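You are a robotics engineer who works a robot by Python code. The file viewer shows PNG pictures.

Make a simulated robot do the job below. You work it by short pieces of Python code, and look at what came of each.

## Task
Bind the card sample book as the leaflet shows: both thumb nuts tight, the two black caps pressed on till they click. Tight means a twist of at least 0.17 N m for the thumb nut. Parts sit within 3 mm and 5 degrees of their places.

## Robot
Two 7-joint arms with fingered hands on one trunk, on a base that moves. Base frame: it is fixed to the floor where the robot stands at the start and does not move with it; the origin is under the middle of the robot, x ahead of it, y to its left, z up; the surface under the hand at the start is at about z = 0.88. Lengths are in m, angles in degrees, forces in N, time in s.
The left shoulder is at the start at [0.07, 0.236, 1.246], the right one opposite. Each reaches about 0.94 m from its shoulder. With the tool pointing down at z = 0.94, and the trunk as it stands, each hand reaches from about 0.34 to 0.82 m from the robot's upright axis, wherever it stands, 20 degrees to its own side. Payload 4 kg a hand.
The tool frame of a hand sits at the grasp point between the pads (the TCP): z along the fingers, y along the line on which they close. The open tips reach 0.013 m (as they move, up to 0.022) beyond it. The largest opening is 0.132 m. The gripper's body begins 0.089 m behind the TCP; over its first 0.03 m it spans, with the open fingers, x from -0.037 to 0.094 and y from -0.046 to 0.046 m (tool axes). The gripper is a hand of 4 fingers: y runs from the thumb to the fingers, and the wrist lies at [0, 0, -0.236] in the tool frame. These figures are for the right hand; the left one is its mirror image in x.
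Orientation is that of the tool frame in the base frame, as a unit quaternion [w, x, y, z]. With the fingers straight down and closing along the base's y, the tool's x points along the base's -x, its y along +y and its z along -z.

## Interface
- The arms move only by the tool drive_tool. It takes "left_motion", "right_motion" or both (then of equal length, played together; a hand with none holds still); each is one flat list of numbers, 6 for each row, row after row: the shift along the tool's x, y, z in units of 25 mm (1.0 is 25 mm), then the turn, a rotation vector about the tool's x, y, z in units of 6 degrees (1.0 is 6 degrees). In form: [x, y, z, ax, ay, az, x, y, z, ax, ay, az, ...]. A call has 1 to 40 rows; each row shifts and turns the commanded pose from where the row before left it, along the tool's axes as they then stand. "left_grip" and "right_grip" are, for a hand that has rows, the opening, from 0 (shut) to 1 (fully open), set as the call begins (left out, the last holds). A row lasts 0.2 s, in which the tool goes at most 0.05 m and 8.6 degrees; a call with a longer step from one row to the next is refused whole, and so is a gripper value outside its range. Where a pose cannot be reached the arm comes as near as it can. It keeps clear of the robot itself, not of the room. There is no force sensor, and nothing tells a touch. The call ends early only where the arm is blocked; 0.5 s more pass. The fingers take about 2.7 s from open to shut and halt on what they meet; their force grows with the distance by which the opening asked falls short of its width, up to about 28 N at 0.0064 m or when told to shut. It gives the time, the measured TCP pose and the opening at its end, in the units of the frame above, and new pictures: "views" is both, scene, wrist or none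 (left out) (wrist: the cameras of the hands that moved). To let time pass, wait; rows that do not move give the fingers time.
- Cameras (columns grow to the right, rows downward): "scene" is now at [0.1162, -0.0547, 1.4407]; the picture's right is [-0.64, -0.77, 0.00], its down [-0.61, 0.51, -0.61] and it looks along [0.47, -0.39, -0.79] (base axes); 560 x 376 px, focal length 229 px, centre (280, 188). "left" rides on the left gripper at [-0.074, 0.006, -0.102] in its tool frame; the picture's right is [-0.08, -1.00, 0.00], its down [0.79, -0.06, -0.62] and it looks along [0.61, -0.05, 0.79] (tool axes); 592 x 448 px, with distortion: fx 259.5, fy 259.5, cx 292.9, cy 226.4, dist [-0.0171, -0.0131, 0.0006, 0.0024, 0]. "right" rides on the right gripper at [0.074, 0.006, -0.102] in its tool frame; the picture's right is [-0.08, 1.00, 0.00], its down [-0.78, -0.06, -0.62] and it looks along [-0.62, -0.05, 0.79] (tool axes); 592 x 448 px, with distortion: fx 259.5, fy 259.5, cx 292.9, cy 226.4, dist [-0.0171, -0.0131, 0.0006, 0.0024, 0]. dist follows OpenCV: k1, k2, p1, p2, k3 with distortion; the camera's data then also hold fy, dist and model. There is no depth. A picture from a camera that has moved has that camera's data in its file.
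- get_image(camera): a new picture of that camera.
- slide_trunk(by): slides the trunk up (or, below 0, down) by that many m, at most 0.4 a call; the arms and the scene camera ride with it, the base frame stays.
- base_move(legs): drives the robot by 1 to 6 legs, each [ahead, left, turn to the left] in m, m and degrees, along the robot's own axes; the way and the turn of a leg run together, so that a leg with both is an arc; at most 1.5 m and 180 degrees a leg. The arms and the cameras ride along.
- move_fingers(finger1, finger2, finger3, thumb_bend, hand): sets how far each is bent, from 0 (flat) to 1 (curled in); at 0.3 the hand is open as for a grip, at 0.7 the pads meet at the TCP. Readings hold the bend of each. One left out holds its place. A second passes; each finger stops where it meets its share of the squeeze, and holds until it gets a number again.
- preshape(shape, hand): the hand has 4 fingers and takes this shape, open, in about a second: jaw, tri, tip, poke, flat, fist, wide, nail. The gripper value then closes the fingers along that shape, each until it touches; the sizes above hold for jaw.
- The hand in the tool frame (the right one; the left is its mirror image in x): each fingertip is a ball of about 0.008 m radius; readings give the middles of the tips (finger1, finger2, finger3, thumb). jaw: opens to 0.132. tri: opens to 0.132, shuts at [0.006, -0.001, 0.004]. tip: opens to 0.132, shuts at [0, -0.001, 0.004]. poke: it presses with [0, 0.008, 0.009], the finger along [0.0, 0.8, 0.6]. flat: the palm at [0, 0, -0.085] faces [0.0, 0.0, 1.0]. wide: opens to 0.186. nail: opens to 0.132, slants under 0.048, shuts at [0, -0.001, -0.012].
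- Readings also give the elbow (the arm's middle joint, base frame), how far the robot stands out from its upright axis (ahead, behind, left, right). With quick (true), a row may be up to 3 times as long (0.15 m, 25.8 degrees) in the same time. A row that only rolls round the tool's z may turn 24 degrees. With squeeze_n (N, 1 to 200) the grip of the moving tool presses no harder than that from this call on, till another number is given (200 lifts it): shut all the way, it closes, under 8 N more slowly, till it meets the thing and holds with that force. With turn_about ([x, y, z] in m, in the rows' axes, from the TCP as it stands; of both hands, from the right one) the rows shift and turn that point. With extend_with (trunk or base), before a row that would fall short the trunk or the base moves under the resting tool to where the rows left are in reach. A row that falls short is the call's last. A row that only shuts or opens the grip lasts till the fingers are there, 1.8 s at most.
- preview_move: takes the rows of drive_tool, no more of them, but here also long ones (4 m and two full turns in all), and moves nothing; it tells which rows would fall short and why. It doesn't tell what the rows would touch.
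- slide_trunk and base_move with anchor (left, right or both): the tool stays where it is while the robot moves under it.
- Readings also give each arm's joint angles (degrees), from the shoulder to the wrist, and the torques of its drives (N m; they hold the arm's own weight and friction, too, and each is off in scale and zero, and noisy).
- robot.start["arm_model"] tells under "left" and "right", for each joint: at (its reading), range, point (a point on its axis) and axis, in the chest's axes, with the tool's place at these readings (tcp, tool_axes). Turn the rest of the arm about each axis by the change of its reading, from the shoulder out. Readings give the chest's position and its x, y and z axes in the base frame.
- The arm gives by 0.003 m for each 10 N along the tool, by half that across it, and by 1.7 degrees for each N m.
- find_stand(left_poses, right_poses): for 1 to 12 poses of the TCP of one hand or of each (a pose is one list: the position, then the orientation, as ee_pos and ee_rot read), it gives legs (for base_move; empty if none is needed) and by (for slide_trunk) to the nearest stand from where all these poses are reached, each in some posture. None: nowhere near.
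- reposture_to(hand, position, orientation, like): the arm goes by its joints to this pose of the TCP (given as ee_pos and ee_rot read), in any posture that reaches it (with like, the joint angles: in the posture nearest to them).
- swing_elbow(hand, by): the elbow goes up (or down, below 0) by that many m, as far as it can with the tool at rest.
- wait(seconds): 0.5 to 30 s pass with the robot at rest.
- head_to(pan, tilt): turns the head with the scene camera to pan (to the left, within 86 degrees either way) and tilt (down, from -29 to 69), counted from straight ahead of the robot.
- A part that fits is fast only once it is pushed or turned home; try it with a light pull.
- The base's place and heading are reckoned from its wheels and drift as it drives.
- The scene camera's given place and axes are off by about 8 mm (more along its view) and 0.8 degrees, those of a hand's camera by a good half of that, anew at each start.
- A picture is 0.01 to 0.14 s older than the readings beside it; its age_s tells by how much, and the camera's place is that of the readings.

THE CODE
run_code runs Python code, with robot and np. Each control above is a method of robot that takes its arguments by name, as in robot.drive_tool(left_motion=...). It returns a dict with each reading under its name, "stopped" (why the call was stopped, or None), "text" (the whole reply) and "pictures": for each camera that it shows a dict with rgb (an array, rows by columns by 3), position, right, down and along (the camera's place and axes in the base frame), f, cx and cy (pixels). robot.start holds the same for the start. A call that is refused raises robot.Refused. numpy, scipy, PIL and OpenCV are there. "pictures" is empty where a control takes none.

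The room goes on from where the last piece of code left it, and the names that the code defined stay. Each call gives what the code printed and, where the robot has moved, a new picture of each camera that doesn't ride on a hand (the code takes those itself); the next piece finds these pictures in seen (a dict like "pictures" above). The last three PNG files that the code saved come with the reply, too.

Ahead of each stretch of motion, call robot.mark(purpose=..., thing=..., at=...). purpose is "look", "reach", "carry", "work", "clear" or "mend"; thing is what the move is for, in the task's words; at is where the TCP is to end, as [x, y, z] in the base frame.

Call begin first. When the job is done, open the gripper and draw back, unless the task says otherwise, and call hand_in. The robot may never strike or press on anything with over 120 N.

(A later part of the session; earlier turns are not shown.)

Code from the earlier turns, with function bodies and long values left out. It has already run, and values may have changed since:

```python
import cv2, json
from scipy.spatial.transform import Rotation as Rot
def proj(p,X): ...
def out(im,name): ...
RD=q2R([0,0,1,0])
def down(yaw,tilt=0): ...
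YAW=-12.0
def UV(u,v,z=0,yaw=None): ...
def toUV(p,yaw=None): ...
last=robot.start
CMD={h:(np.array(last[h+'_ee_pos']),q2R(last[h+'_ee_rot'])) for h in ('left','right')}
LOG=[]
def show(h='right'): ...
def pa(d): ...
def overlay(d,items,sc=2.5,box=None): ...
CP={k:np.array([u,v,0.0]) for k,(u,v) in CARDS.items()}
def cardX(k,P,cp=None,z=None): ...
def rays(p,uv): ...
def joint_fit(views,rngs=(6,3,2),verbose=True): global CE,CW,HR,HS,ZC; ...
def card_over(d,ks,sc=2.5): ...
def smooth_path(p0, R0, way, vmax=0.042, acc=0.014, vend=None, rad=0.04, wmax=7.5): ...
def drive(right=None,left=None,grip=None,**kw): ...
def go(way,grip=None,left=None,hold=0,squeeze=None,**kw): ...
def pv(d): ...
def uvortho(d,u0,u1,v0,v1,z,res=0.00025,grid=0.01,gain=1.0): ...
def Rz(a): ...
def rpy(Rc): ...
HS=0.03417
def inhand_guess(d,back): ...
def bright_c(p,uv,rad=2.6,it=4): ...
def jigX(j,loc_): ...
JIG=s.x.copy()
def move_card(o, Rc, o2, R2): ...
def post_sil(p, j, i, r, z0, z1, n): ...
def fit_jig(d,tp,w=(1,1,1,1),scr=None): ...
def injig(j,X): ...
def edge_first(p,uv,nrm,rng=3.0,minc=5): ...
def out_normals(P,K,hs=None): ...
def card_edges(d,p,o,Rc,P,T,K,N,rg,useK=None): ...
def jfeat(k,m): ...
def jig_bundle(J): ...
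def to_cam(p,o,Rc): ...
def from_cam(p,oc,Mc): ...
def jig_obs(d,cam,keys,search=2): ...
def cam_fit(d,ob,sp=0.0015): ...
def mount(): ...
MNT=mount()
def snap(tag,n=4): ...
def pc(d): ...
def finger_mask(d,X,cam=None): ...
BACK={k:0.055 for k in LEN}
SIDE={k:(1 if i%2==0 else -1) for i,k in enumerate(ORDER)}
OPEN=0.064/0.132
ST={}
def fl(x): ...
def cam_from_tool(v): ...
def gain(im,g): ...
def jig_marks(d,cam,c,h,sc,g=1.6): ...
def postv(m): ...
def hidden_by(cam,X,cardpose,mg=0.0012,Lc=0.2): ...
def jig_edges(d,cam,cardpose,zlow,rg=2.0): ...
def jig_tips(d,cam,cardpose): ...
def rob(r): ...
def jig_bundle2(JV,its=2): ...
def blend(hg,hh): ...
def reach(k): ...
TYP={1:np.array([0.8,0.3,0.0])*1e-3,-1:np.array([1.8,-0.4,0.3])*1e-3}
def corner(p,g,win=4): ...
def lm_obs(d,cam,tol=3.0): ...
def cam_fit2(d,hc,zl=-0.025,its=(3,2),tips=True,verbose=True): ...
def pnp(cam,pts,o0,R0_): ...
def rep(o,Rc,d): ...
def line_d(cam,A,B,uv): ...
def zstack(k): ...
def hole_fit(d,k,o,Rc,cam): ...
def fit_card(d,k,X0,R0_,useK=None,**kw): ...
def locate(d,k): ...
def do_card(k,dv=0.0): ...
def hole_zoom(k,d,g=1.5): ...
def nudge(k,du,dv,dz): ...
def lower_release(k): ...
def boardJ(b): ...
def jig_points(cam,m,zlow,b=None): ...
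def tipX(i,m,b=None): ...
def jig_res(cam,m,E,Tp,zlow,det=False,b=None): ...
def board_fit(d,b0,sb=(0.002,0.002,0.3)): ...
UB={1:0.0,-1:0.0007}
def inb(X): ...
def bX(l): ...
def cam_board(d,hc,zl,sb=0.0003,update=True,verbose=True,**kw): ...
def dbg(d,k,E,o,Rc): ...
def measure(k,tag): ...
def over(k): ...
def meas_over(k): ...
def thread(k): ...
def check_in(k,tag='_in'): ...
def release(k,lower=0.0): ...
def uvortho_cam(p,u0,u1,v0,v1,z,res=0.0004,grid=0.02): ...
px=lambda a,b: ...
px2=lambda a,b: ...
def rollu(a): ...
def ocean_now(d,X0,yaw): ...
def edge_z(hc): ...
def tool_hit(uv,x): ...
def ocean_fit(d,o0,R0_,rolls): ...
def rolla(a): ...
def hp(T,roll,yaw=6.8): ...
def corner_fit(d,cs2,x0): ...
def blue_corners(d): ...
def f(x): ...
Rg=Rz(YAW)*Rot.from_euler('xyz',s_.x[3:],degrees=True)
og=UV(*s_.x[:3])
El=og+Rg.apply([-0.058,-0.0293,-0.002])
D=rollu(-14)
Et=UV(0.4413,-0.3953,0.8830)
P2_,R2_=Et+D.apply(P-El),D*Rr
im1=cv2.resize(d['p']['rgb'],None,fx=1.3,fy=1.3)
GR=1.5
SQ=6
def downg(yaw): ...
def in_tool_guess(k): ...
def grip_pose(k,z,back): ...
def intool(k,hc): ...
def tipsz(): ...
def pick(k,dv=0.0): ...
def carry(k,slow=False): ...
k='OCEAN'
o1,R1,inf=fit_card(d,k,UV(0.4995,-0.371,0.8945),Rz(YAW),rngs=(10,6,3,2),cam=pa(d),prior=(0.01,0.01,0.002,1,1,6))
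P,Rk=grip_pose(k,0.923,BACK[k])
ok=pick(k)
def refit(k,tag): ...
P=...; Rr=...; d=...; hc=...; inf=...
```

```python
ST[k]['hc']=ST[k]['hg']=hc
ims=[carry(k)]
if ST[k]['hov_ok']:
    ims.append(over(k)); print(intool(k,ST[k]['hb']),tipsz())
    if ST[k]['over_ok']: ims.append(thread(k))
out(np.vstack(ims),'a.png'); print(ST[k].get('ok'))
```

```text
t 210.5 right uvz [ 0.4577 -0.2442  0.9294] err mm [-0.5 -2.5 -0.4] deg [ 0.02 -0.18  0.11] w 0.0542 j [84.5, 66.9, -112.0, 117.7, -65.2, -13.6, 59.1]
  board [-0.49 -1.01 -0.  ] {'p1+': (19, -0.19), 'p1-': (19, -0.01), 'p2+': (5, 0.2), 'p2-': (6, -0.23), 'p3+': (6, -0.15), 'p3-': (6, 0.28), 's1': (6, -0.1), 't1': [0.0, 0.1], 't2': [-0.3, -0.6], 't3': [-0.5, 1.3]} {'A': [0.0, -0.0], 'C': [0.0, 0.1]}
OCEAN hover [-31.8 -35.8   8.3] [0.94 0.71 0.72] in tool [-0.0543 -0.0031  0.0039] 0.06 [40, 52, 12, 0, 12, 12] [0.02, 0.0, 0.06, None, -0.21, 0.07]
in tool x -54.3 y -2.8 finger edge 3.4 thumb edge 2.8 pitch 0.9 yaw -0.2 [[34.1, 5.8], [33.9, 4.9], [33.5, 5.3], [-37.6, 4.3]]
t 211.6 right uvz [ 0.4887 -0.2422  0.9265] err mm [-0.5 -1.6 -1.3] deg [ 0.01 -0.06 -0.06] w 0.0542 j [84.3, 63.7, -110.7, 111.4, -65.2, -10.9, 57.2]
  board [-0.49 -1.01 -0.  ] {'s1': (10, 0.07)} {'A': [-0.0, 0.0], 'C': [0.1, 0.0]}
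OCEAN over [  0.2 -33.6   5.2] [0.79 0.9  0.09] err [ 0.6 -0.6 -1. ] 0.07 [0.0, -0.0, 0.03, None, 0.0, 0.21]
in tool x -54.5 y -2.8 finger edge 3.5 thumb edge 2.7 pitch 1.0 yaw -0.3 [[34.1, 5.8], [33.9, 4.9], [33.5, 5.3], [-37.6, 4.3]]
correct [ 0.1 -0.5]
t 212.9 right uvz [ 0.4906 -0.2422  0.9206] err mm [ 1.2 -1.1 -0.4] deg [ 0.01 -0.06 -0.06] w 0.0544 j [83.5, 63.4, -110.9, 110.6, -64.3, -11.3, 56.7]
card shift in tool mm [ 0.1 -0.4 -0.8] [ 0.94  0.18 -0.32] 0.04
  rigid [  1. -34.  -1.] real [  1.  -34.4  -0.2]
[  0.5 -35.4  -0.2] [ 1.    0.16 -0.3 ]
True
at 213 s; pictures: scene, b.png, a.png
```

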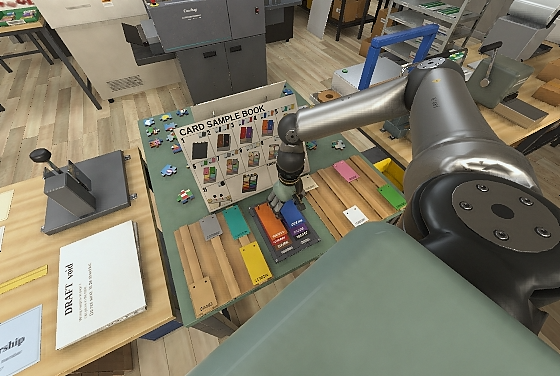

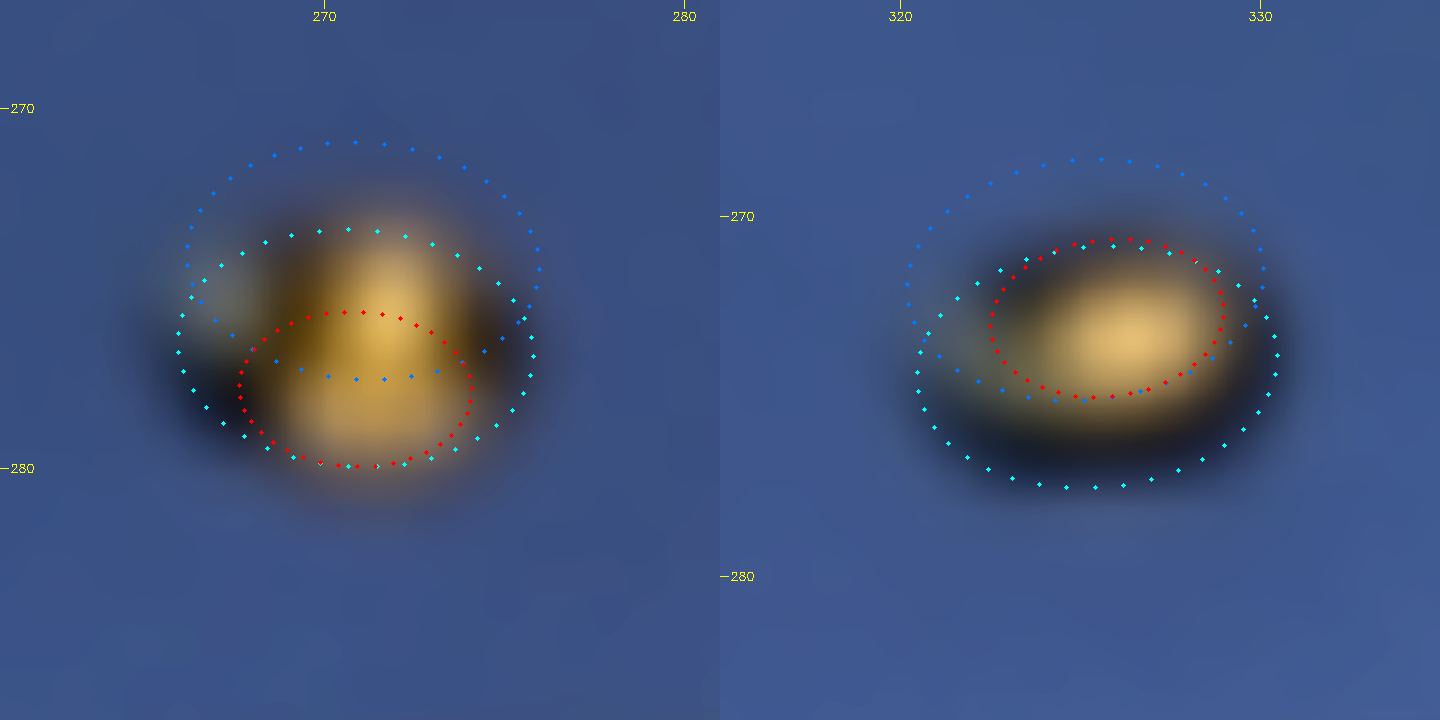

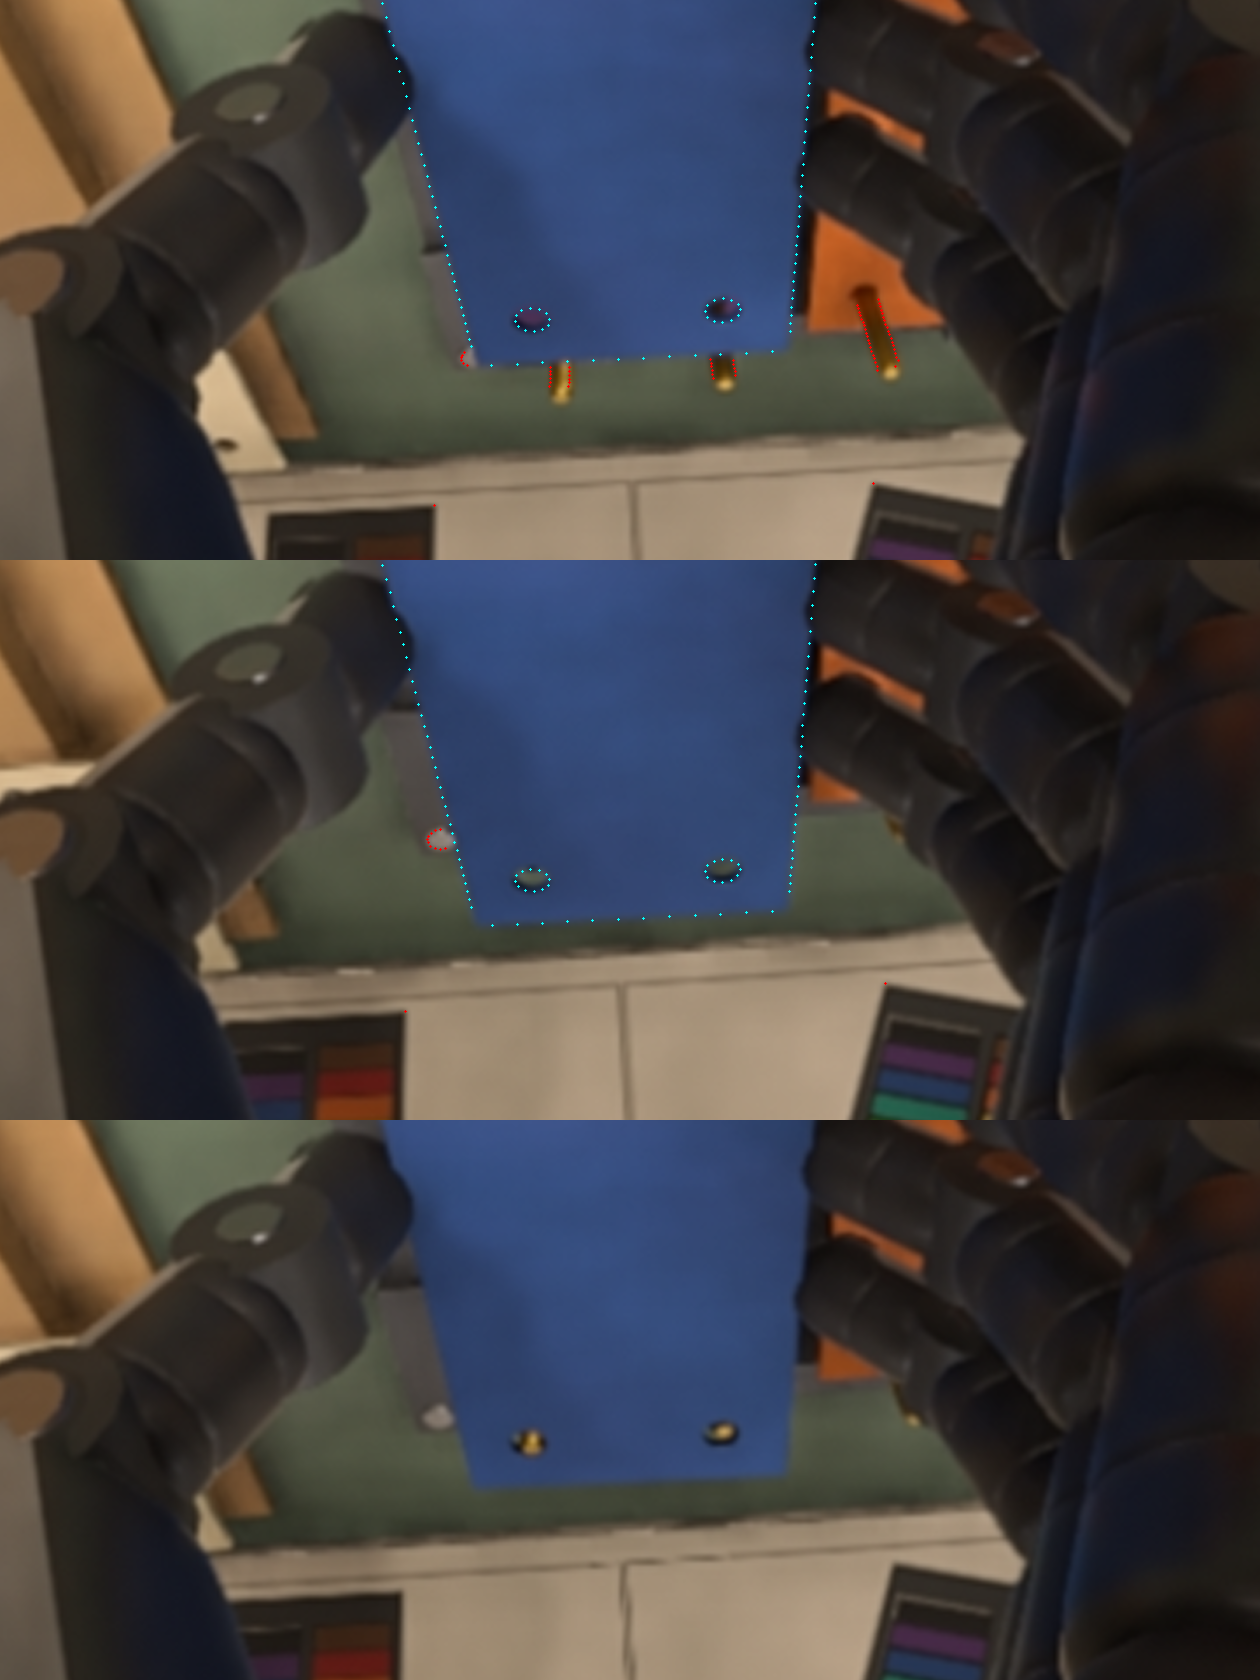

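```python
im=release('OCEAN'); out(im,'b.png')
if ST['OCEAN']['lies']:
    out(reach('LEMON'),'a.png'); print(tipsz())
```

```text
OCEAN lies at [  0.6 -33.8 -23.2] [-0.02  0.03  0.12] 0.06 [60, 60, 12, 0, 0, 0] expected z -23.5 board [-0.09 -0.73 -4.91]
t 217.5 right uvz [ 0.379  -0.0677  0.9221] err mm [ 2.  -1.  -0.9] deg [-0.22 -0.09 -0.29] w 0.0644 j [81.9, 36.7, -112.5, 124.3, -69.0, -20.8, 97.0]
LEMON at [ 0.4246 -0.0711  0.8951] [-0.12  0.44 -1.16] expected [ 0.427 -0.068  0.   ] 0.07 [60, 60, 12, 0, 12, 12] [0.02, 0.01, 0.13, None, 0.0, 0.1] 35.7
[[38.8, 5.4], [40.0, 5.2], [38.5, 4.8], [-42.1, 4.1]]
at 218 s; pictures: scene, b.png, a.png
```

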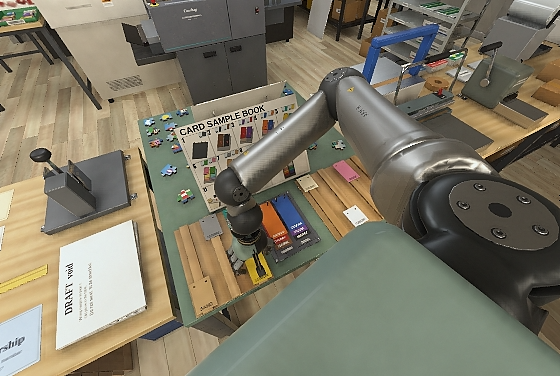

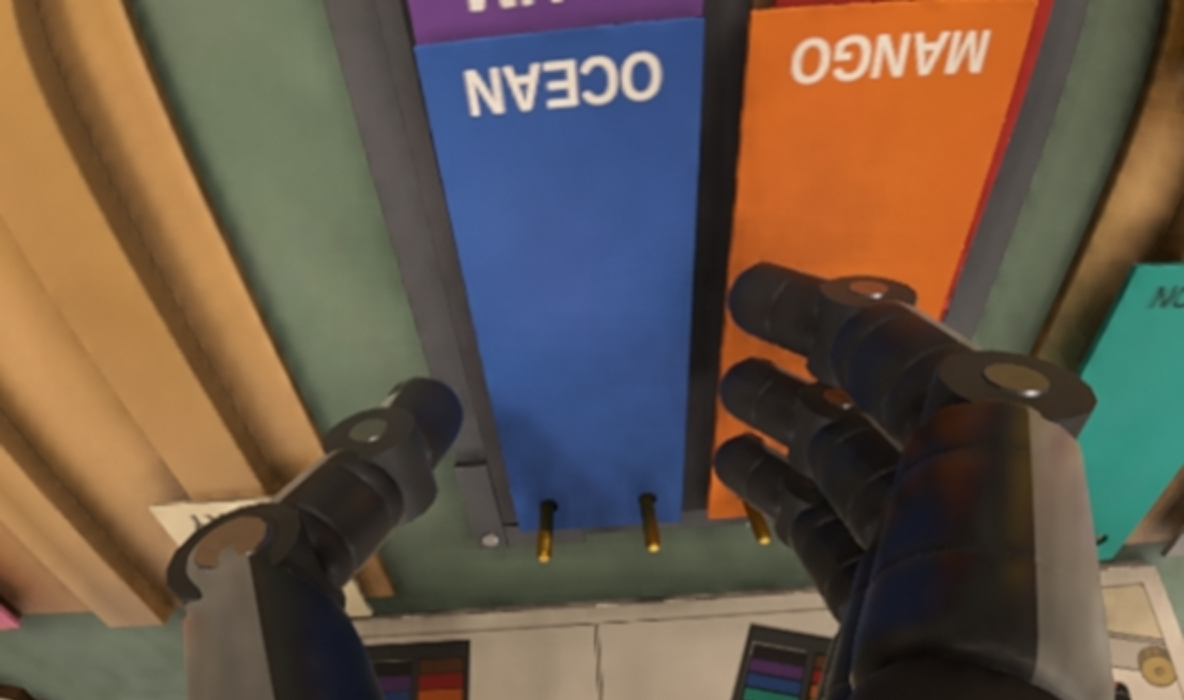

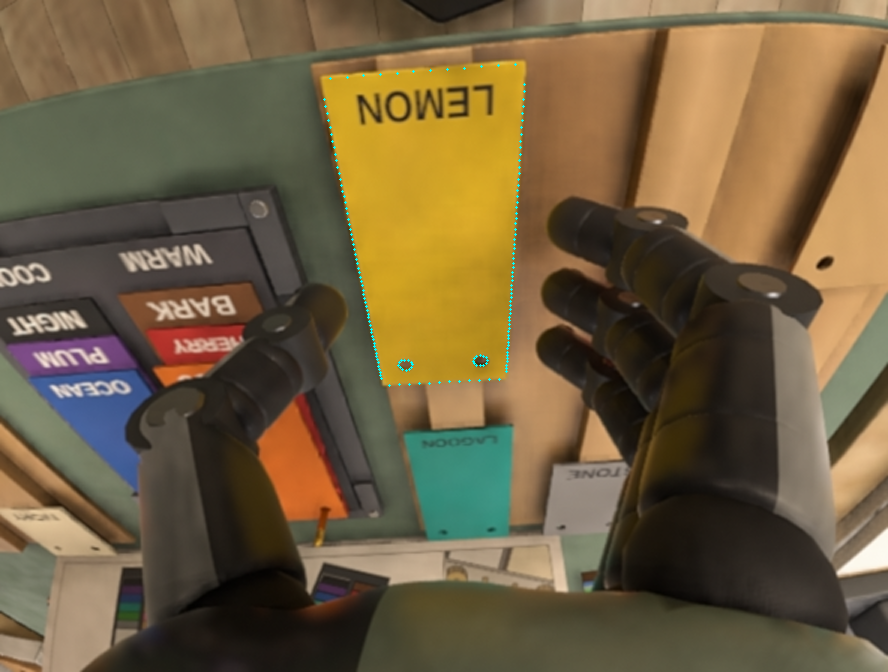

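```python
do_card('LEMON'); print(ST['LEMON']['ok'])
```

```text
t 218.8 right uvz [ 0.3766 -0.072   0.8977] err mm [ 0.9 -1.6  0.3] deg [ 0.01 -0.09  0.06] w 0.0641 j [78.6, 36.8, -113.7, 121.7, -66.3, -23.7, 94.6]
grip 219.9 0.0544 [[36.0, 4.4], [35.6, 4.7], [34.6, 4.2], [-36.4, 4.1]]
in tool x -49.8 y -1.7 finger edge 3.3 thumb edge 0.7 pitch 0.3 yaw -0.1 [-1.04  0.36 -1.23] 0.09 [33, 51, 12, 0, 12, 12]
False
at 220 s; pictures: scene
```

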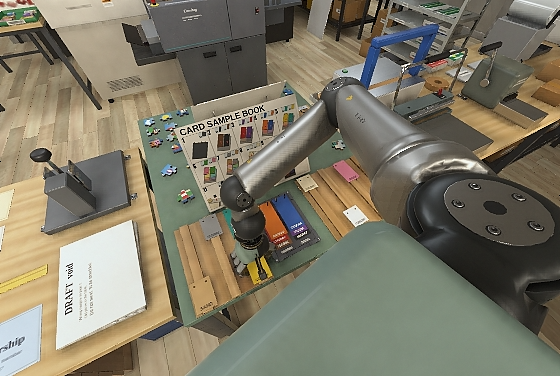

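```python
k='LEMON'; P,Rr=CMD['right']; robot.mark(purpose='carry',thing='LEMON card',at=fl(bX([-0.05,HS,0.003])))
drive([(P+[0,0,z],Rr) for z in (0.001,0.003,0.005,0.006,0.006,0.006)])
d,hc,inf=refit(k,'_lift'); out(overlay(d,[(proj(pa(d),inf['X']),(0,255,255))],2),'a.png')
```

```text
221.2 in tool x -49.9 y -1.4 finger edge 3.4 thumb edge -0.8 pitch 1.1 yaw 0.2 0.08 0.0534 [[34.6, 5.4], [35.6, 4.7], [35.1, 6.0], [-36.4, 4.1]]
at 221 s; pictures: scene, a.png
```

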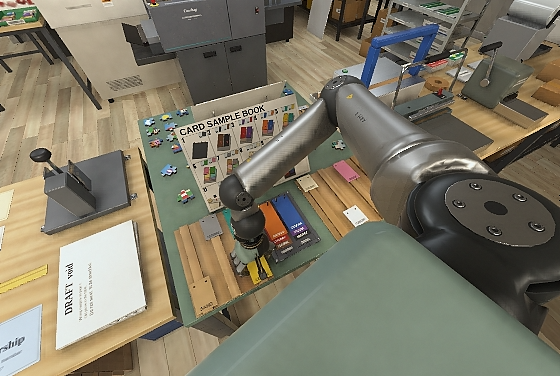

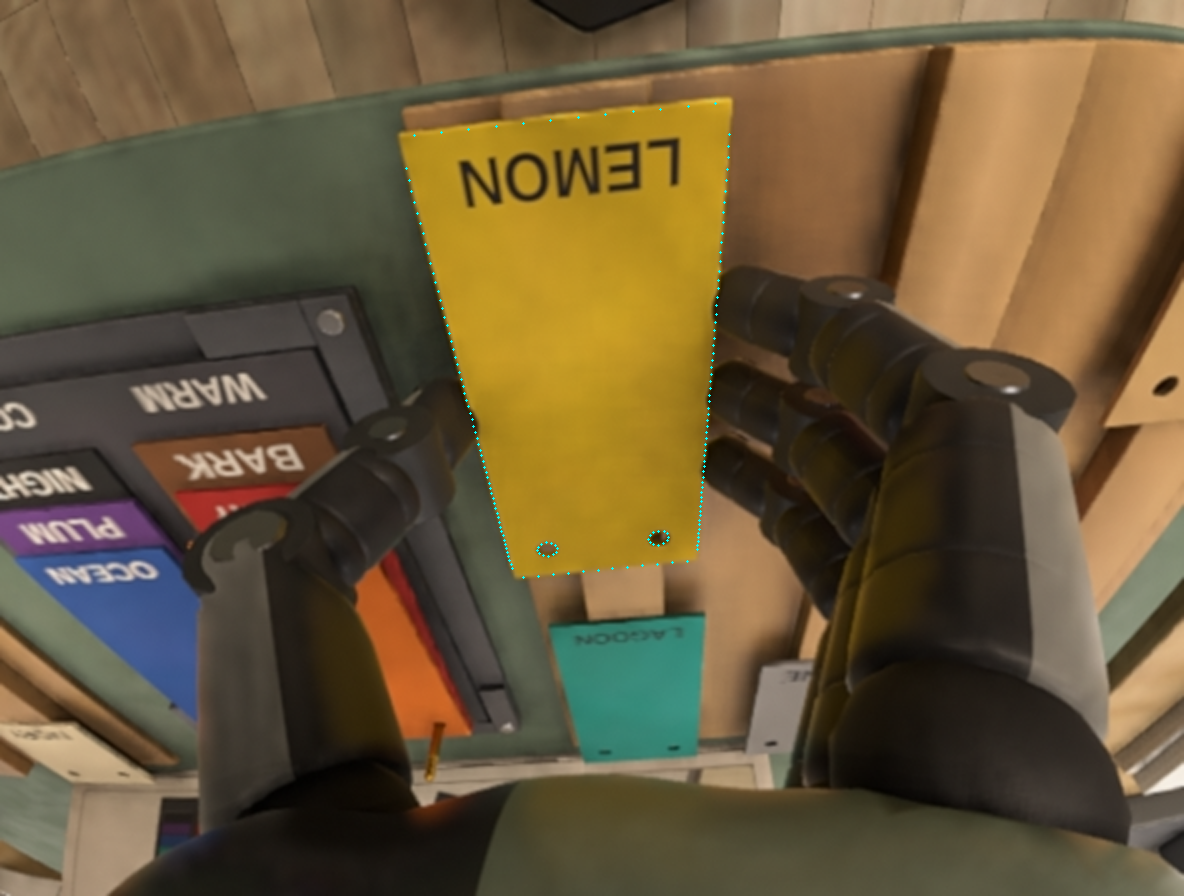

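```python
GR=1.0; SQ=4
def in_tool_guess(k): return np.array([-BACK[k],-0.0010,0.0041])
robot.mark(purpose='mend',thing='LEMON card',at=fl(P+[0,0,0.001]))
R2_=rollu(-0.5)*Rr
drive([(P+[0,0,0.004],Rr),(P+[0,0,0.002],R2_),(P+[0,0,0.0009],R2_)])
drive([CMD['right']],grip=OPEN); show()
d=snap(k+'_open',4); o,Rc,inf=fit_card(d,k,*from_cam(pa(d),*ST[k]['hg']),rngs=(8,5,3,2),cam=pa(d),prior=(0.003,0.003,0.003,3,3,2)); hc=to_cam(pa(d),o,Rc); print(intool(k,hc),inf['res'],tipsz(),rpy(Rc))
```

```text
t 223.5 right uvz [ 0.3768 -0.0721  0.8985] err mm [ 1.1 -1.8  0.2] deg [0.01 0.33 0.06] w 0.0642 j [78.8, 36.4, -113.4, 121.5, -67.1, -23.1, 95.2]
in tool x -49.8 y -1.7 finger edge 3.5 thumb edge 2.2 pitch 0.1 yaw -0.3 0.07 [[39.4, 5.1], [39.5, 5.4], [41.9, 4.9], [-40.9, 4.5]] [-0.17  0.43 -1.39]
at 224 s; pictures: scene
```

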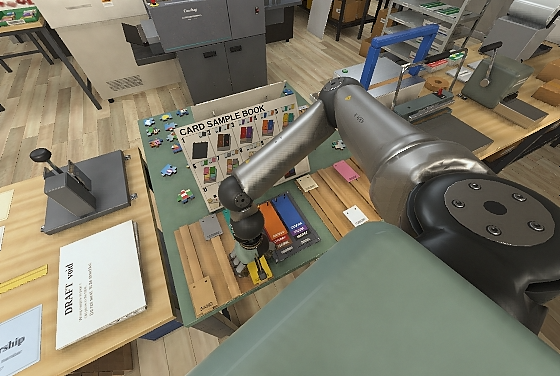

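```python
def close_on(k,o,Rc):
    drive([CMD['right']],grip=0.0,squeeze_n=SQ); w=last['right_gripper_width']
    if w>0.0585: drive([CMD['right']]); w=last['right_gripper_width']
    print('grip',last['time'],w,tipsz())
    d=snap(k+'_grip',3); p=pc(d)
    o,Rc,inf=fit_card(d,k,o,Rc,rngs=(7,3,2),cam=p,prior=(0.003,0.003,0.002,2,2,2))
    ST[k]['hc']=ST[k]['hg']=to_cam(p,o,Rc); print(intool(k,ST[k]['hc']),rpy(Rc),inf['res'],inf['n'])
    c,zf,zt,pt=edge_z(ST[k]['hc'])
    return 0.051<w<0.0595 and inf['res']<0.2 and 0.0022<zt<0.0038 and 0.0029<zf<0.0051
P,Rr=CMD['right']; robot.mark(purpose='reach',thing='LEMON card',at=fl(P+[0,0,0.001]))
drive([(P+[0,0,0.001],Rr)]); show()
ok=close_on(k,o,Rc); print(ok)
```

```text
t 224.2 right uvz [ 0.375  -0.071   0.8984] err mm [-0.8 -0.6 -0.9] deg [0.01 0.33 0.06] w 0.0638 j [78.8, 36.4, -113.4, 121.6, -67.2, -23.0, 95.3]
grip 225.3 0.0545 [[34.7, 4.4], [36.7, 6.0], [35.9, 6.3], [-37.7, 3.6]]
in tool x -49.9 y -1.8 finger edge 4.3 thumb edge 2.9 pitch -0.0 yaw 0.1 [-0.4  -0.02 -1.06] 0.08 [35, 52, 12, 0, 12, 12]
True
at 225 s; pictures: scene
```

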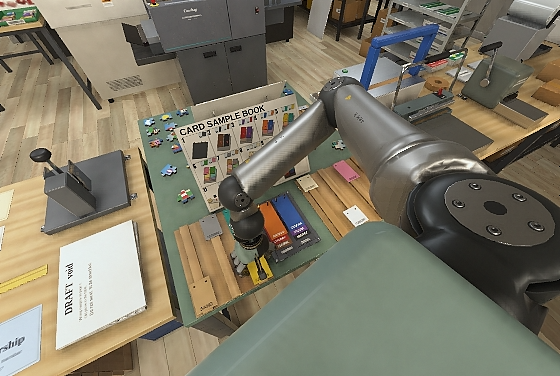

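```python
def place(k):
    ims=[carry(k)]; ST[k]['ok']=False
    if ST[k]['hov_ok']:
        ims.append(over(k)); print(intool(k,ST[k]['hb']),tipsz())
        if ST[k]['over_ok']: ims.append(thread(k))
    out(np.vstack(ims),'a.png'); print(ST[k].get('ok'))
place('LEMON')
```

```text
t 227.5 right uvz [ 0.4635 -0.1771  0.9259] err mm [-0.1 -2.3 -3. ] deg [-0.19 -0.03 -0.13] w 0.0551 j [86.1, 54.4, -113.9, 116.3, -65.4, -13.5, 71.0]
  board [-0.21 -0.76 -0.01] {'p0+': (8, -0.04), 'p0-': (8, 0.04), 'p1+': (8, -0.03), 'p1-': (7, -0.12), 'p2+': (17, -0.07), 'p2-': (17, 0.02), 'p3+': (17, 0.23), 'p3-': (17, 0.27), 's0': (16, -0.08), 't0': [-0.1, -0.0], 't1': [-0.2, -0.1], 't2': [-0.1, 0.2], 't3': [-0.0, 0.3]} {'A': [-0.0, -0.1], 'B': [0.0, -0.0]}
LEMON hover [-31.1  33.7   6.1] [-0.31 -0.04  0.6 ] in tool [-0.0498 -0.0012  0.0029] 0.1 [37, 52, 12, 0, 12, 12] [0.02, -0.0, 0.03, None, -0.02, 0.13]
in tool x -49.8 y -1.5 finger edge 3.6 thumb edge 2.4 pitch -0.1 yaw 0.3 [[34.7, 4.4], [35.2, 5.1], [35.0, 4.0], [-37.2, 2.6]]
t 228.5 right uvz [ 0.4939 -0.1783  0.9282] err mm [ 0.2 -4.1 -0.3] deg [-0.2   0.09  0.05] w 0.0551 j [86.5, 53.0, -112.8, 110.6, -65.6, -10.5, 67.3]
  board [-0.21 -0.74 -0.01] {'p2+': (17, -0.13), 'p2-': (16, 0.12), 's0': (9, 0.01), 't2': [-0.3, -0.0]} {'A': [0.0, -0.0], 'B': [-0.0, 0.0]}
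LEMON over [-0.1 32.3  7.3] [-0.26 -0.24  0.74] err [ 0.7 -2.5 -0.7] 0.07 [0.01, 0.0, 0.11, None, -0.01, 0.02]
in tool x -49.8 y -1.5 finger edge 3.6 thumb edge 2.5 pitch -0.3 yaw 0.4 [[34.7, 4.4], [35.2, 5.1], [35.0, 4.0], [-37.2, 2.6]]
correct [-0.3  1.9]
t 230.0 right uvz [ 0.4939 -0.1746  0.9182] err mm [ 0.6 -2.3 -1.4] deg [-0.19 -0.03  0.05] w 0.0553 j [85.3, 52.2, -113.0, 109.7, -64.6, -11.3, 67.2]
card shift in tool mm [ 0.1 -0.4 -2.6] [ 0.01 -2.8   0.42] 0.07
  rigid [-0.2 35.4 -0.8] real [-0.4 34.9  1.8]
[-0.6 34.2  1.8] [ 0.   -2.82  0.39]
False
at 230 s; pictures: scene, b.png, a.png
```

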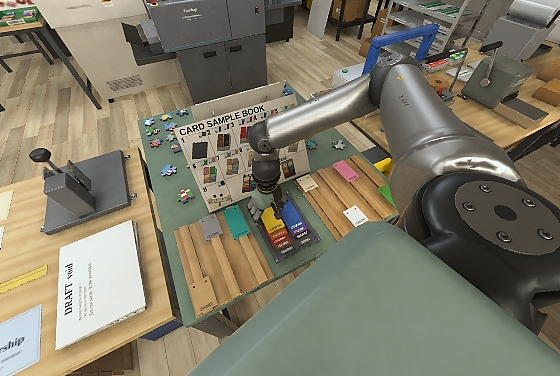

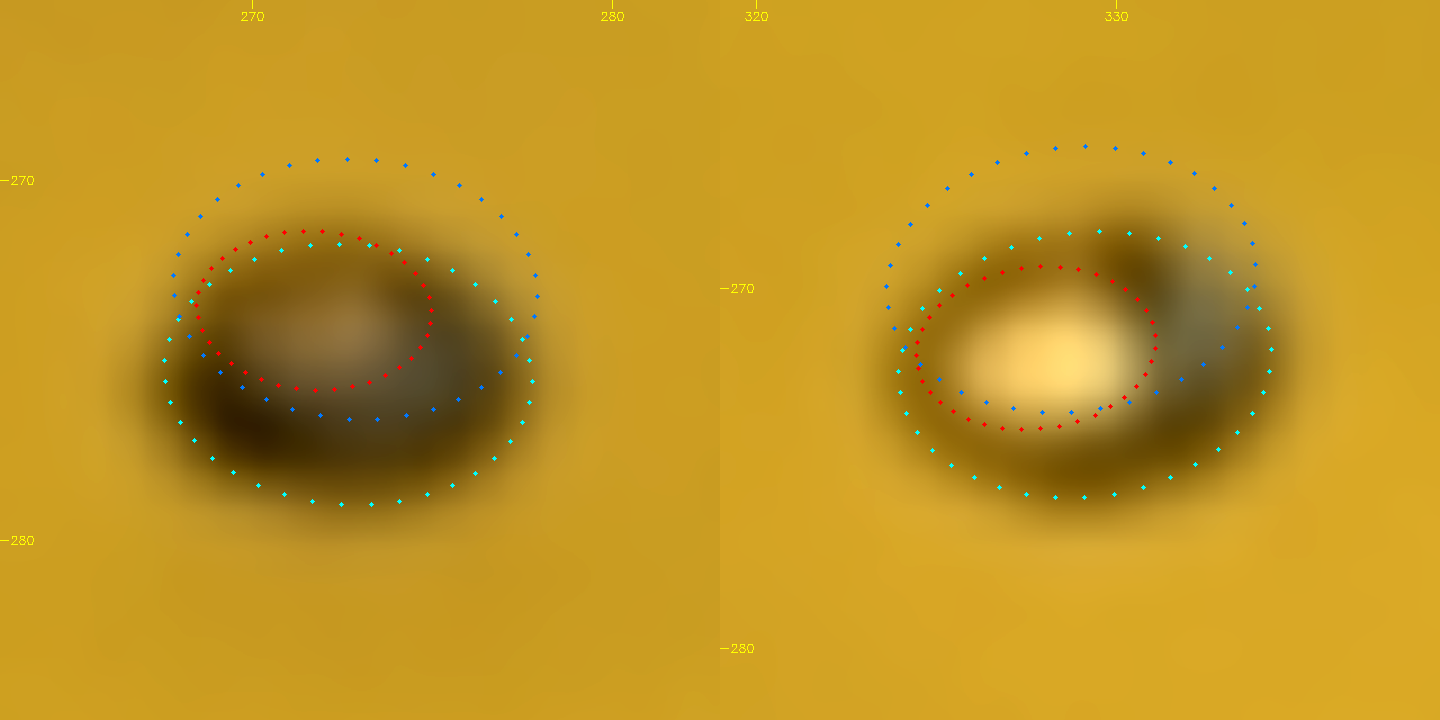

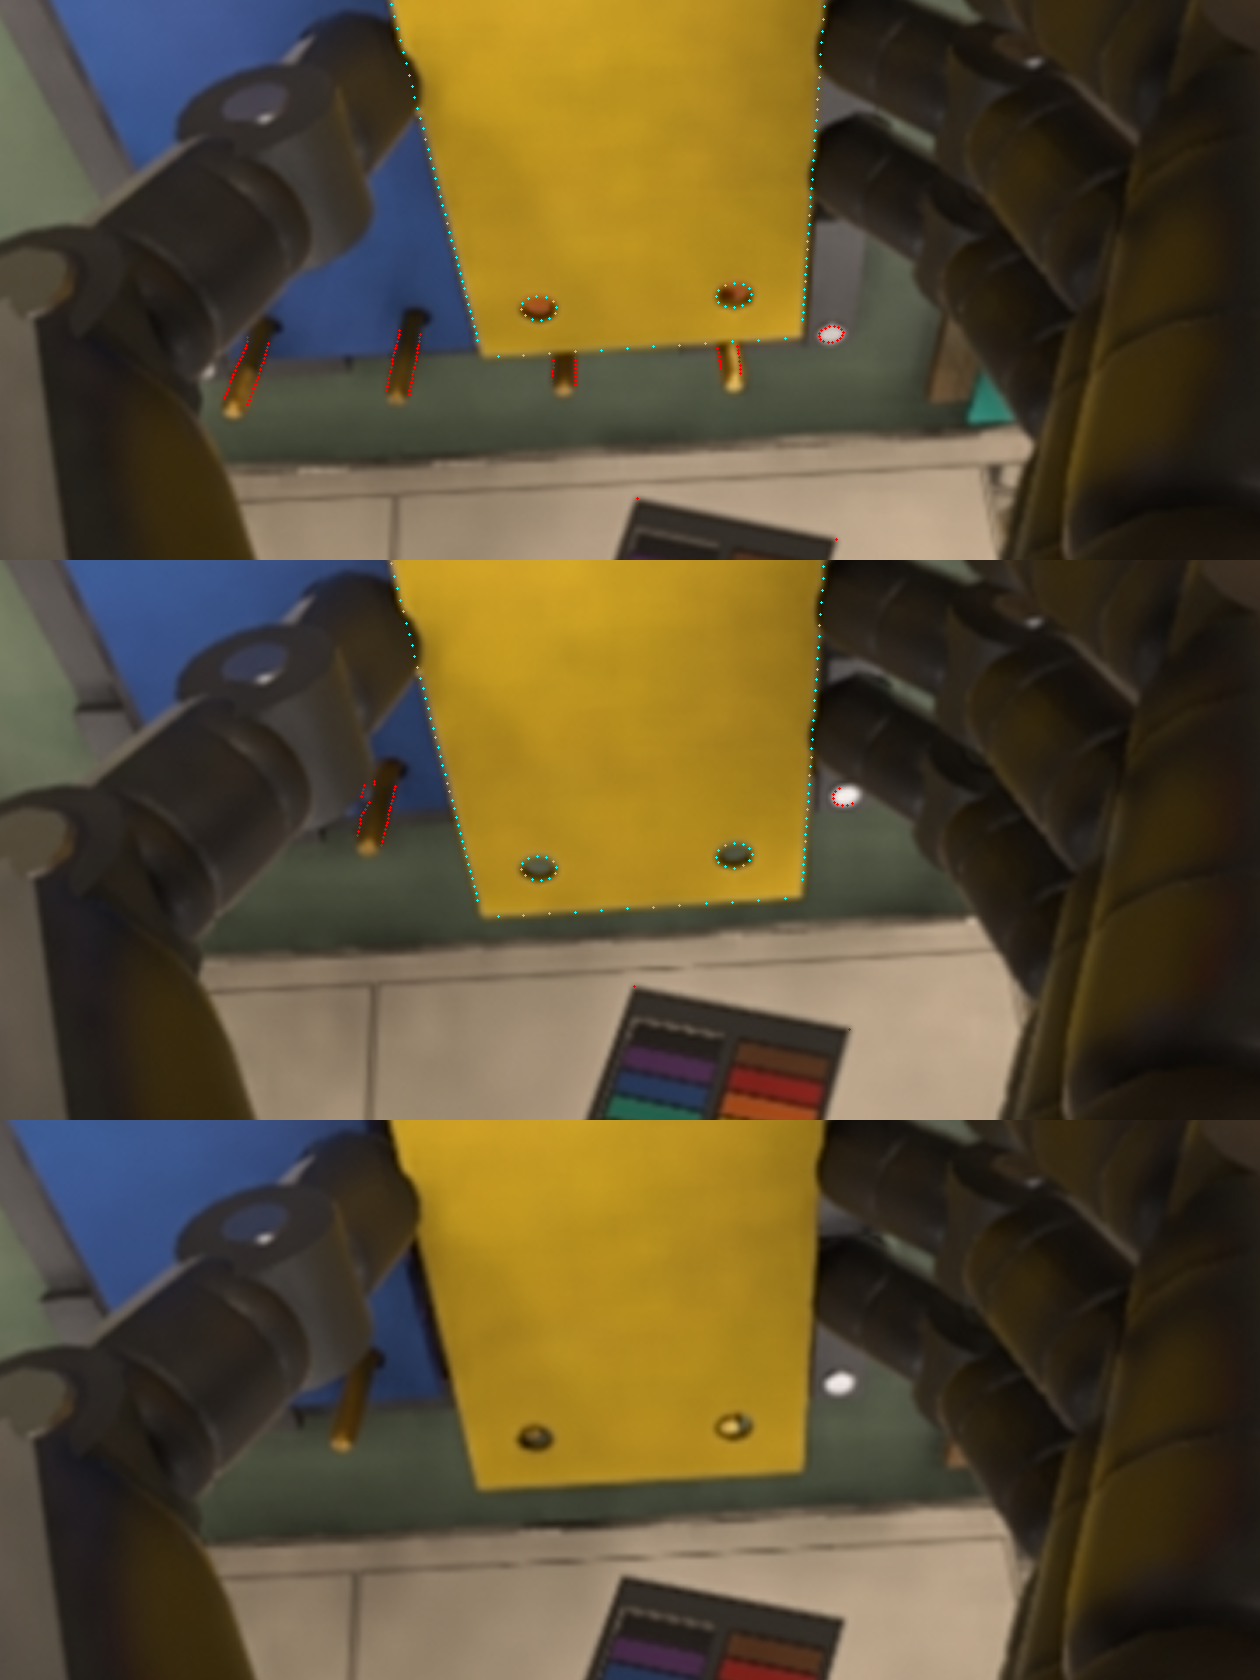

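```python
nudge('LEMON',0.0002,-0.0010,-0.0008); print(intool('LEMON',ST['LEMON']['hb']),tipsz(),ST['LEMON']['real'])
```

```text
t 231.1 right uvz [ 0.4949 -0.1743  0.9181] err mm [ 1.4 -1.  -0.7] deg [-0.19 -0.03  0.05] w 0.0553 j [85.2, 52.1, -113.0, 109.4, -64.6, -11.2, 67.0]
card shift in tool mm [ 0.3 -0.2 -1. ] [ 0.03 -0.92  0.53] 0.06
  rigid [ 0.2 35.1 -1.9] real [-0.1 34.8 -0.9]
[-0.3 34.1 -0.9] [ 0.04 -0.97  0.55]
[-0.3 34.1 -0.9] [ 0.04 -0.97  0.55]
in tool x -49.8 y -1.5 finger edge 3.6 thumb edge 2.5 pitch -0.3 yaw 0.4 [[34.7, 4.4], [35.2, 5.1], [35.0, 4.0], [-37.2, 2.6]] [-0.00008932  0.03483802 -0.00088713]
at 231 s; pictures: scene, b.png, a.png
```

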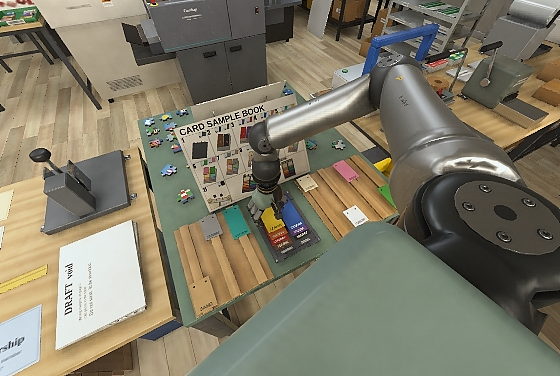

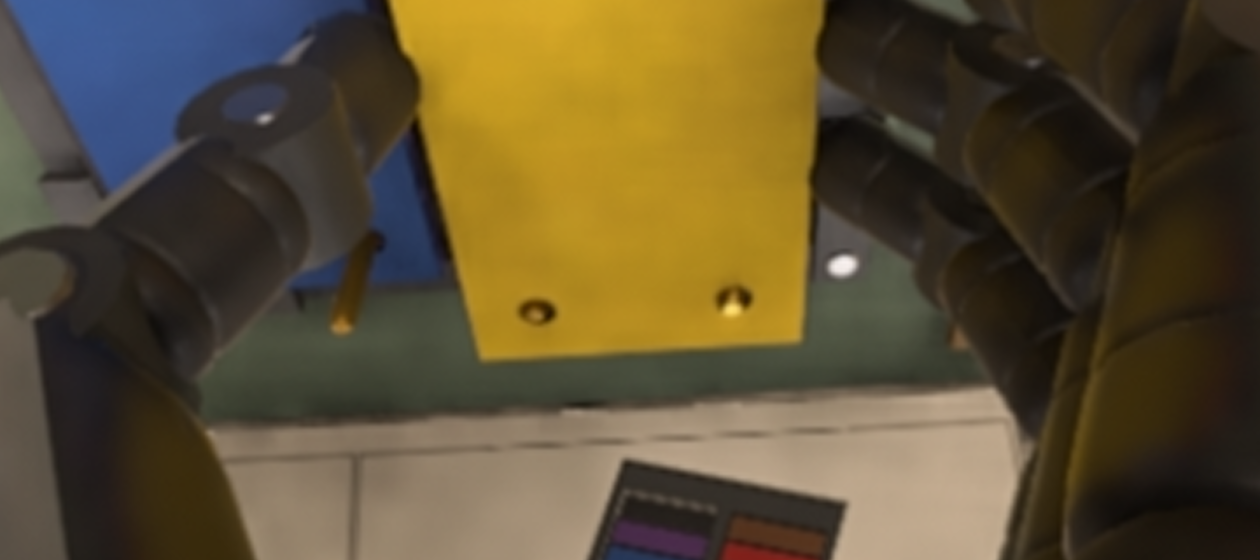

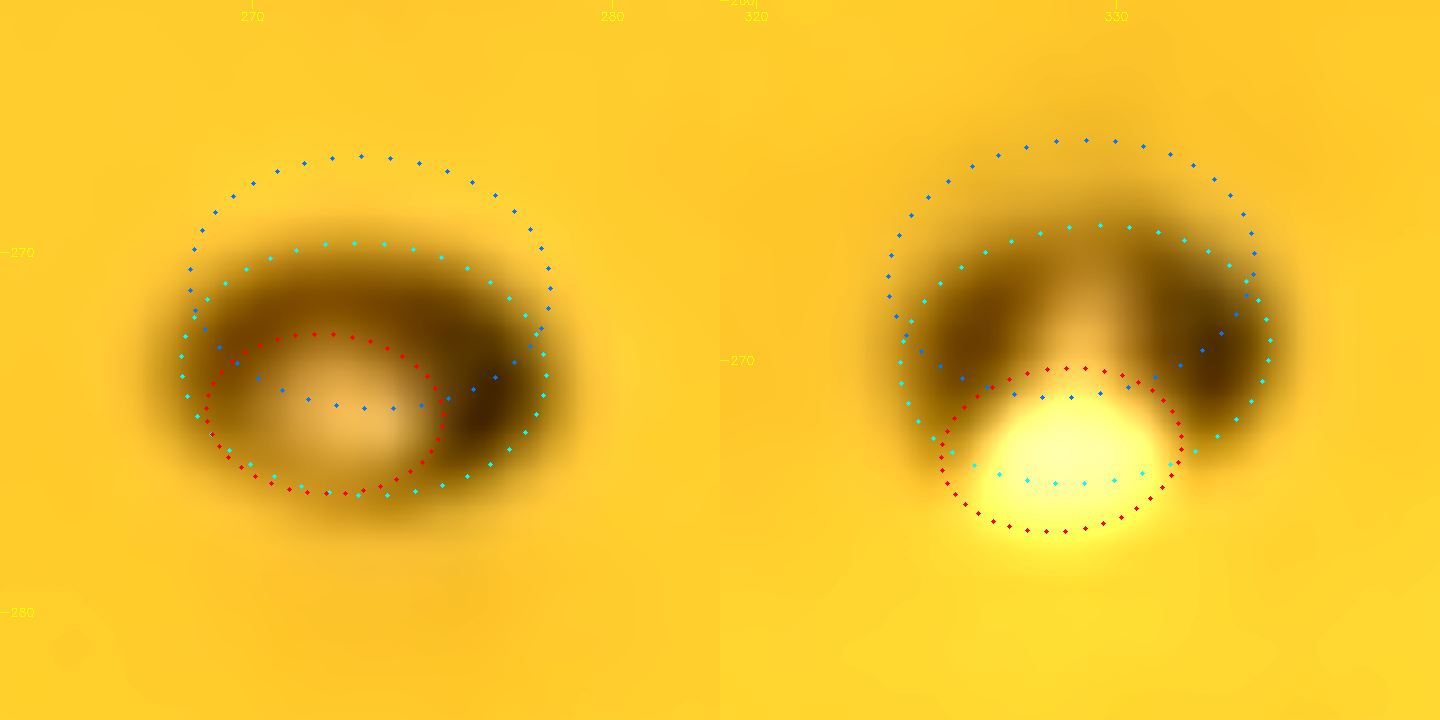

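```python
print(TYP)
def pick(k,dv=0.0):
    d=LOG[-1]; e=0.5*((pa(d)['position']-pc(d)['position'])+(np.array(d['st']['right_ee_pos'])-d['cmd'][0]))
    o,Rc=ST[k]['o']+0.7*e,ST[k]['Rc']; o[2]=0.7*o[2]+0.3*0.8945
    Rk=downg(YAW+rpy(Rc)[2]); P=o-Rk.apply(in_tool_guess(k)+[0,-dv,-0.0003])
    go([(P+[0,0,0.012],Rk),(P,Rk)],acc=0.007,vend=0.004,rad=0.008)
    for it in range(2):
        d=snap(k+'_open',4); o,Rc,inf=fit_card(d,k,o,ST[k]['Rc'],rngs=(7,3,2),cam=pc(d),prior=(0.003,0.003,0.002,0.4,0.6,2)); hc=to_cam(pc(d),o,Rc); c,zf,zt,pt=edge_z(hc); print('open:',intool(k,hc),inf['res'])
        dz=0.0035-c[2]
        if abs(dz)<0.00055 or inf['res']>0.2: break
        P,Rr=CMD['right']; drive([(P+[0,0,np.clip(dz,-0.0015,0.002)],Rr)])
    return close_on(k,o,Rc)
def thread(k):
    d=ST[k]['d_over']; o,Rc=from_cam(pv(d),*ST[k]['hb']); q_=inb(o); err=toUV(pv(d)['position']-pc(d)['position'])
    cor=np.array([UB[SIDE[k]]-0.0003-q_[0],SIDE[k]*HS-q_[1]+0.4*(err[1]+0.0003)]); P,Rr=CMD['right']; P1=P+UV(cor[0],cor[1],0); print('correct',np.round(cor*1e3,1))
    zs=[0.6*q_[2]+0.4*0.0045]*(2 if np.linalg.norm(cor)>0.0006 else 1)+[0.0042,0.0025,0.0006,-0.0016]
    drive([(P1+[0,0,z-q_[2]],Rr) for z in zs]); show()
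    return check_in(k)
def do_card(k,dv=0.0):
    ST[k]['ok']=False
    if ST[k]['sc']>26 and pick(k,dv): place(k)
def nxt(k,k2):
    im=release(k); out(im,'b.png')
    if ST[k]['lies']: out(reach(k2),'a.png'); print(tipsz())
nxt('LEMON','LAGOON')
```

```text
{1: array([0.0008, 0.0003, 0.    ]), -1: array([ 0.0015, -0.0004,  0.    ])}
LEMON lies at [ -0.4  34.6 -19.6] [-0.    0.17  0.02] 0.12 [60, 60, 12, 0, 0, 0] expected z -21.5 board [-0.28 -0.79 -7.78]
t 234.1 right uvz [ 0.5362 -0.0679  0.9231] err mm [ 0.9 -0.7  0.1] deg [-0.19 -0.03  0.18] w 0.0633 j [85.0, 33.8, -110.6, 95.9, -66.3, -6.3, 73.2]
LAGOON at [ 0.5836 -0.0691  0.8946] [0.09 0.24 0.08] expected [ 0.5853 -0.0685  0.    ] 0.06 [60, 60, 12, 0, 12, 12] [0.0, 0.01, 0.17, None, 0.03, -0.04] 35.8
[[38.4, 4.3], [38.2, 4.6], [38.3, 5.0], [-41.0, 3.7]]
at 234 s; pictures: scene, b.png, a.png
```

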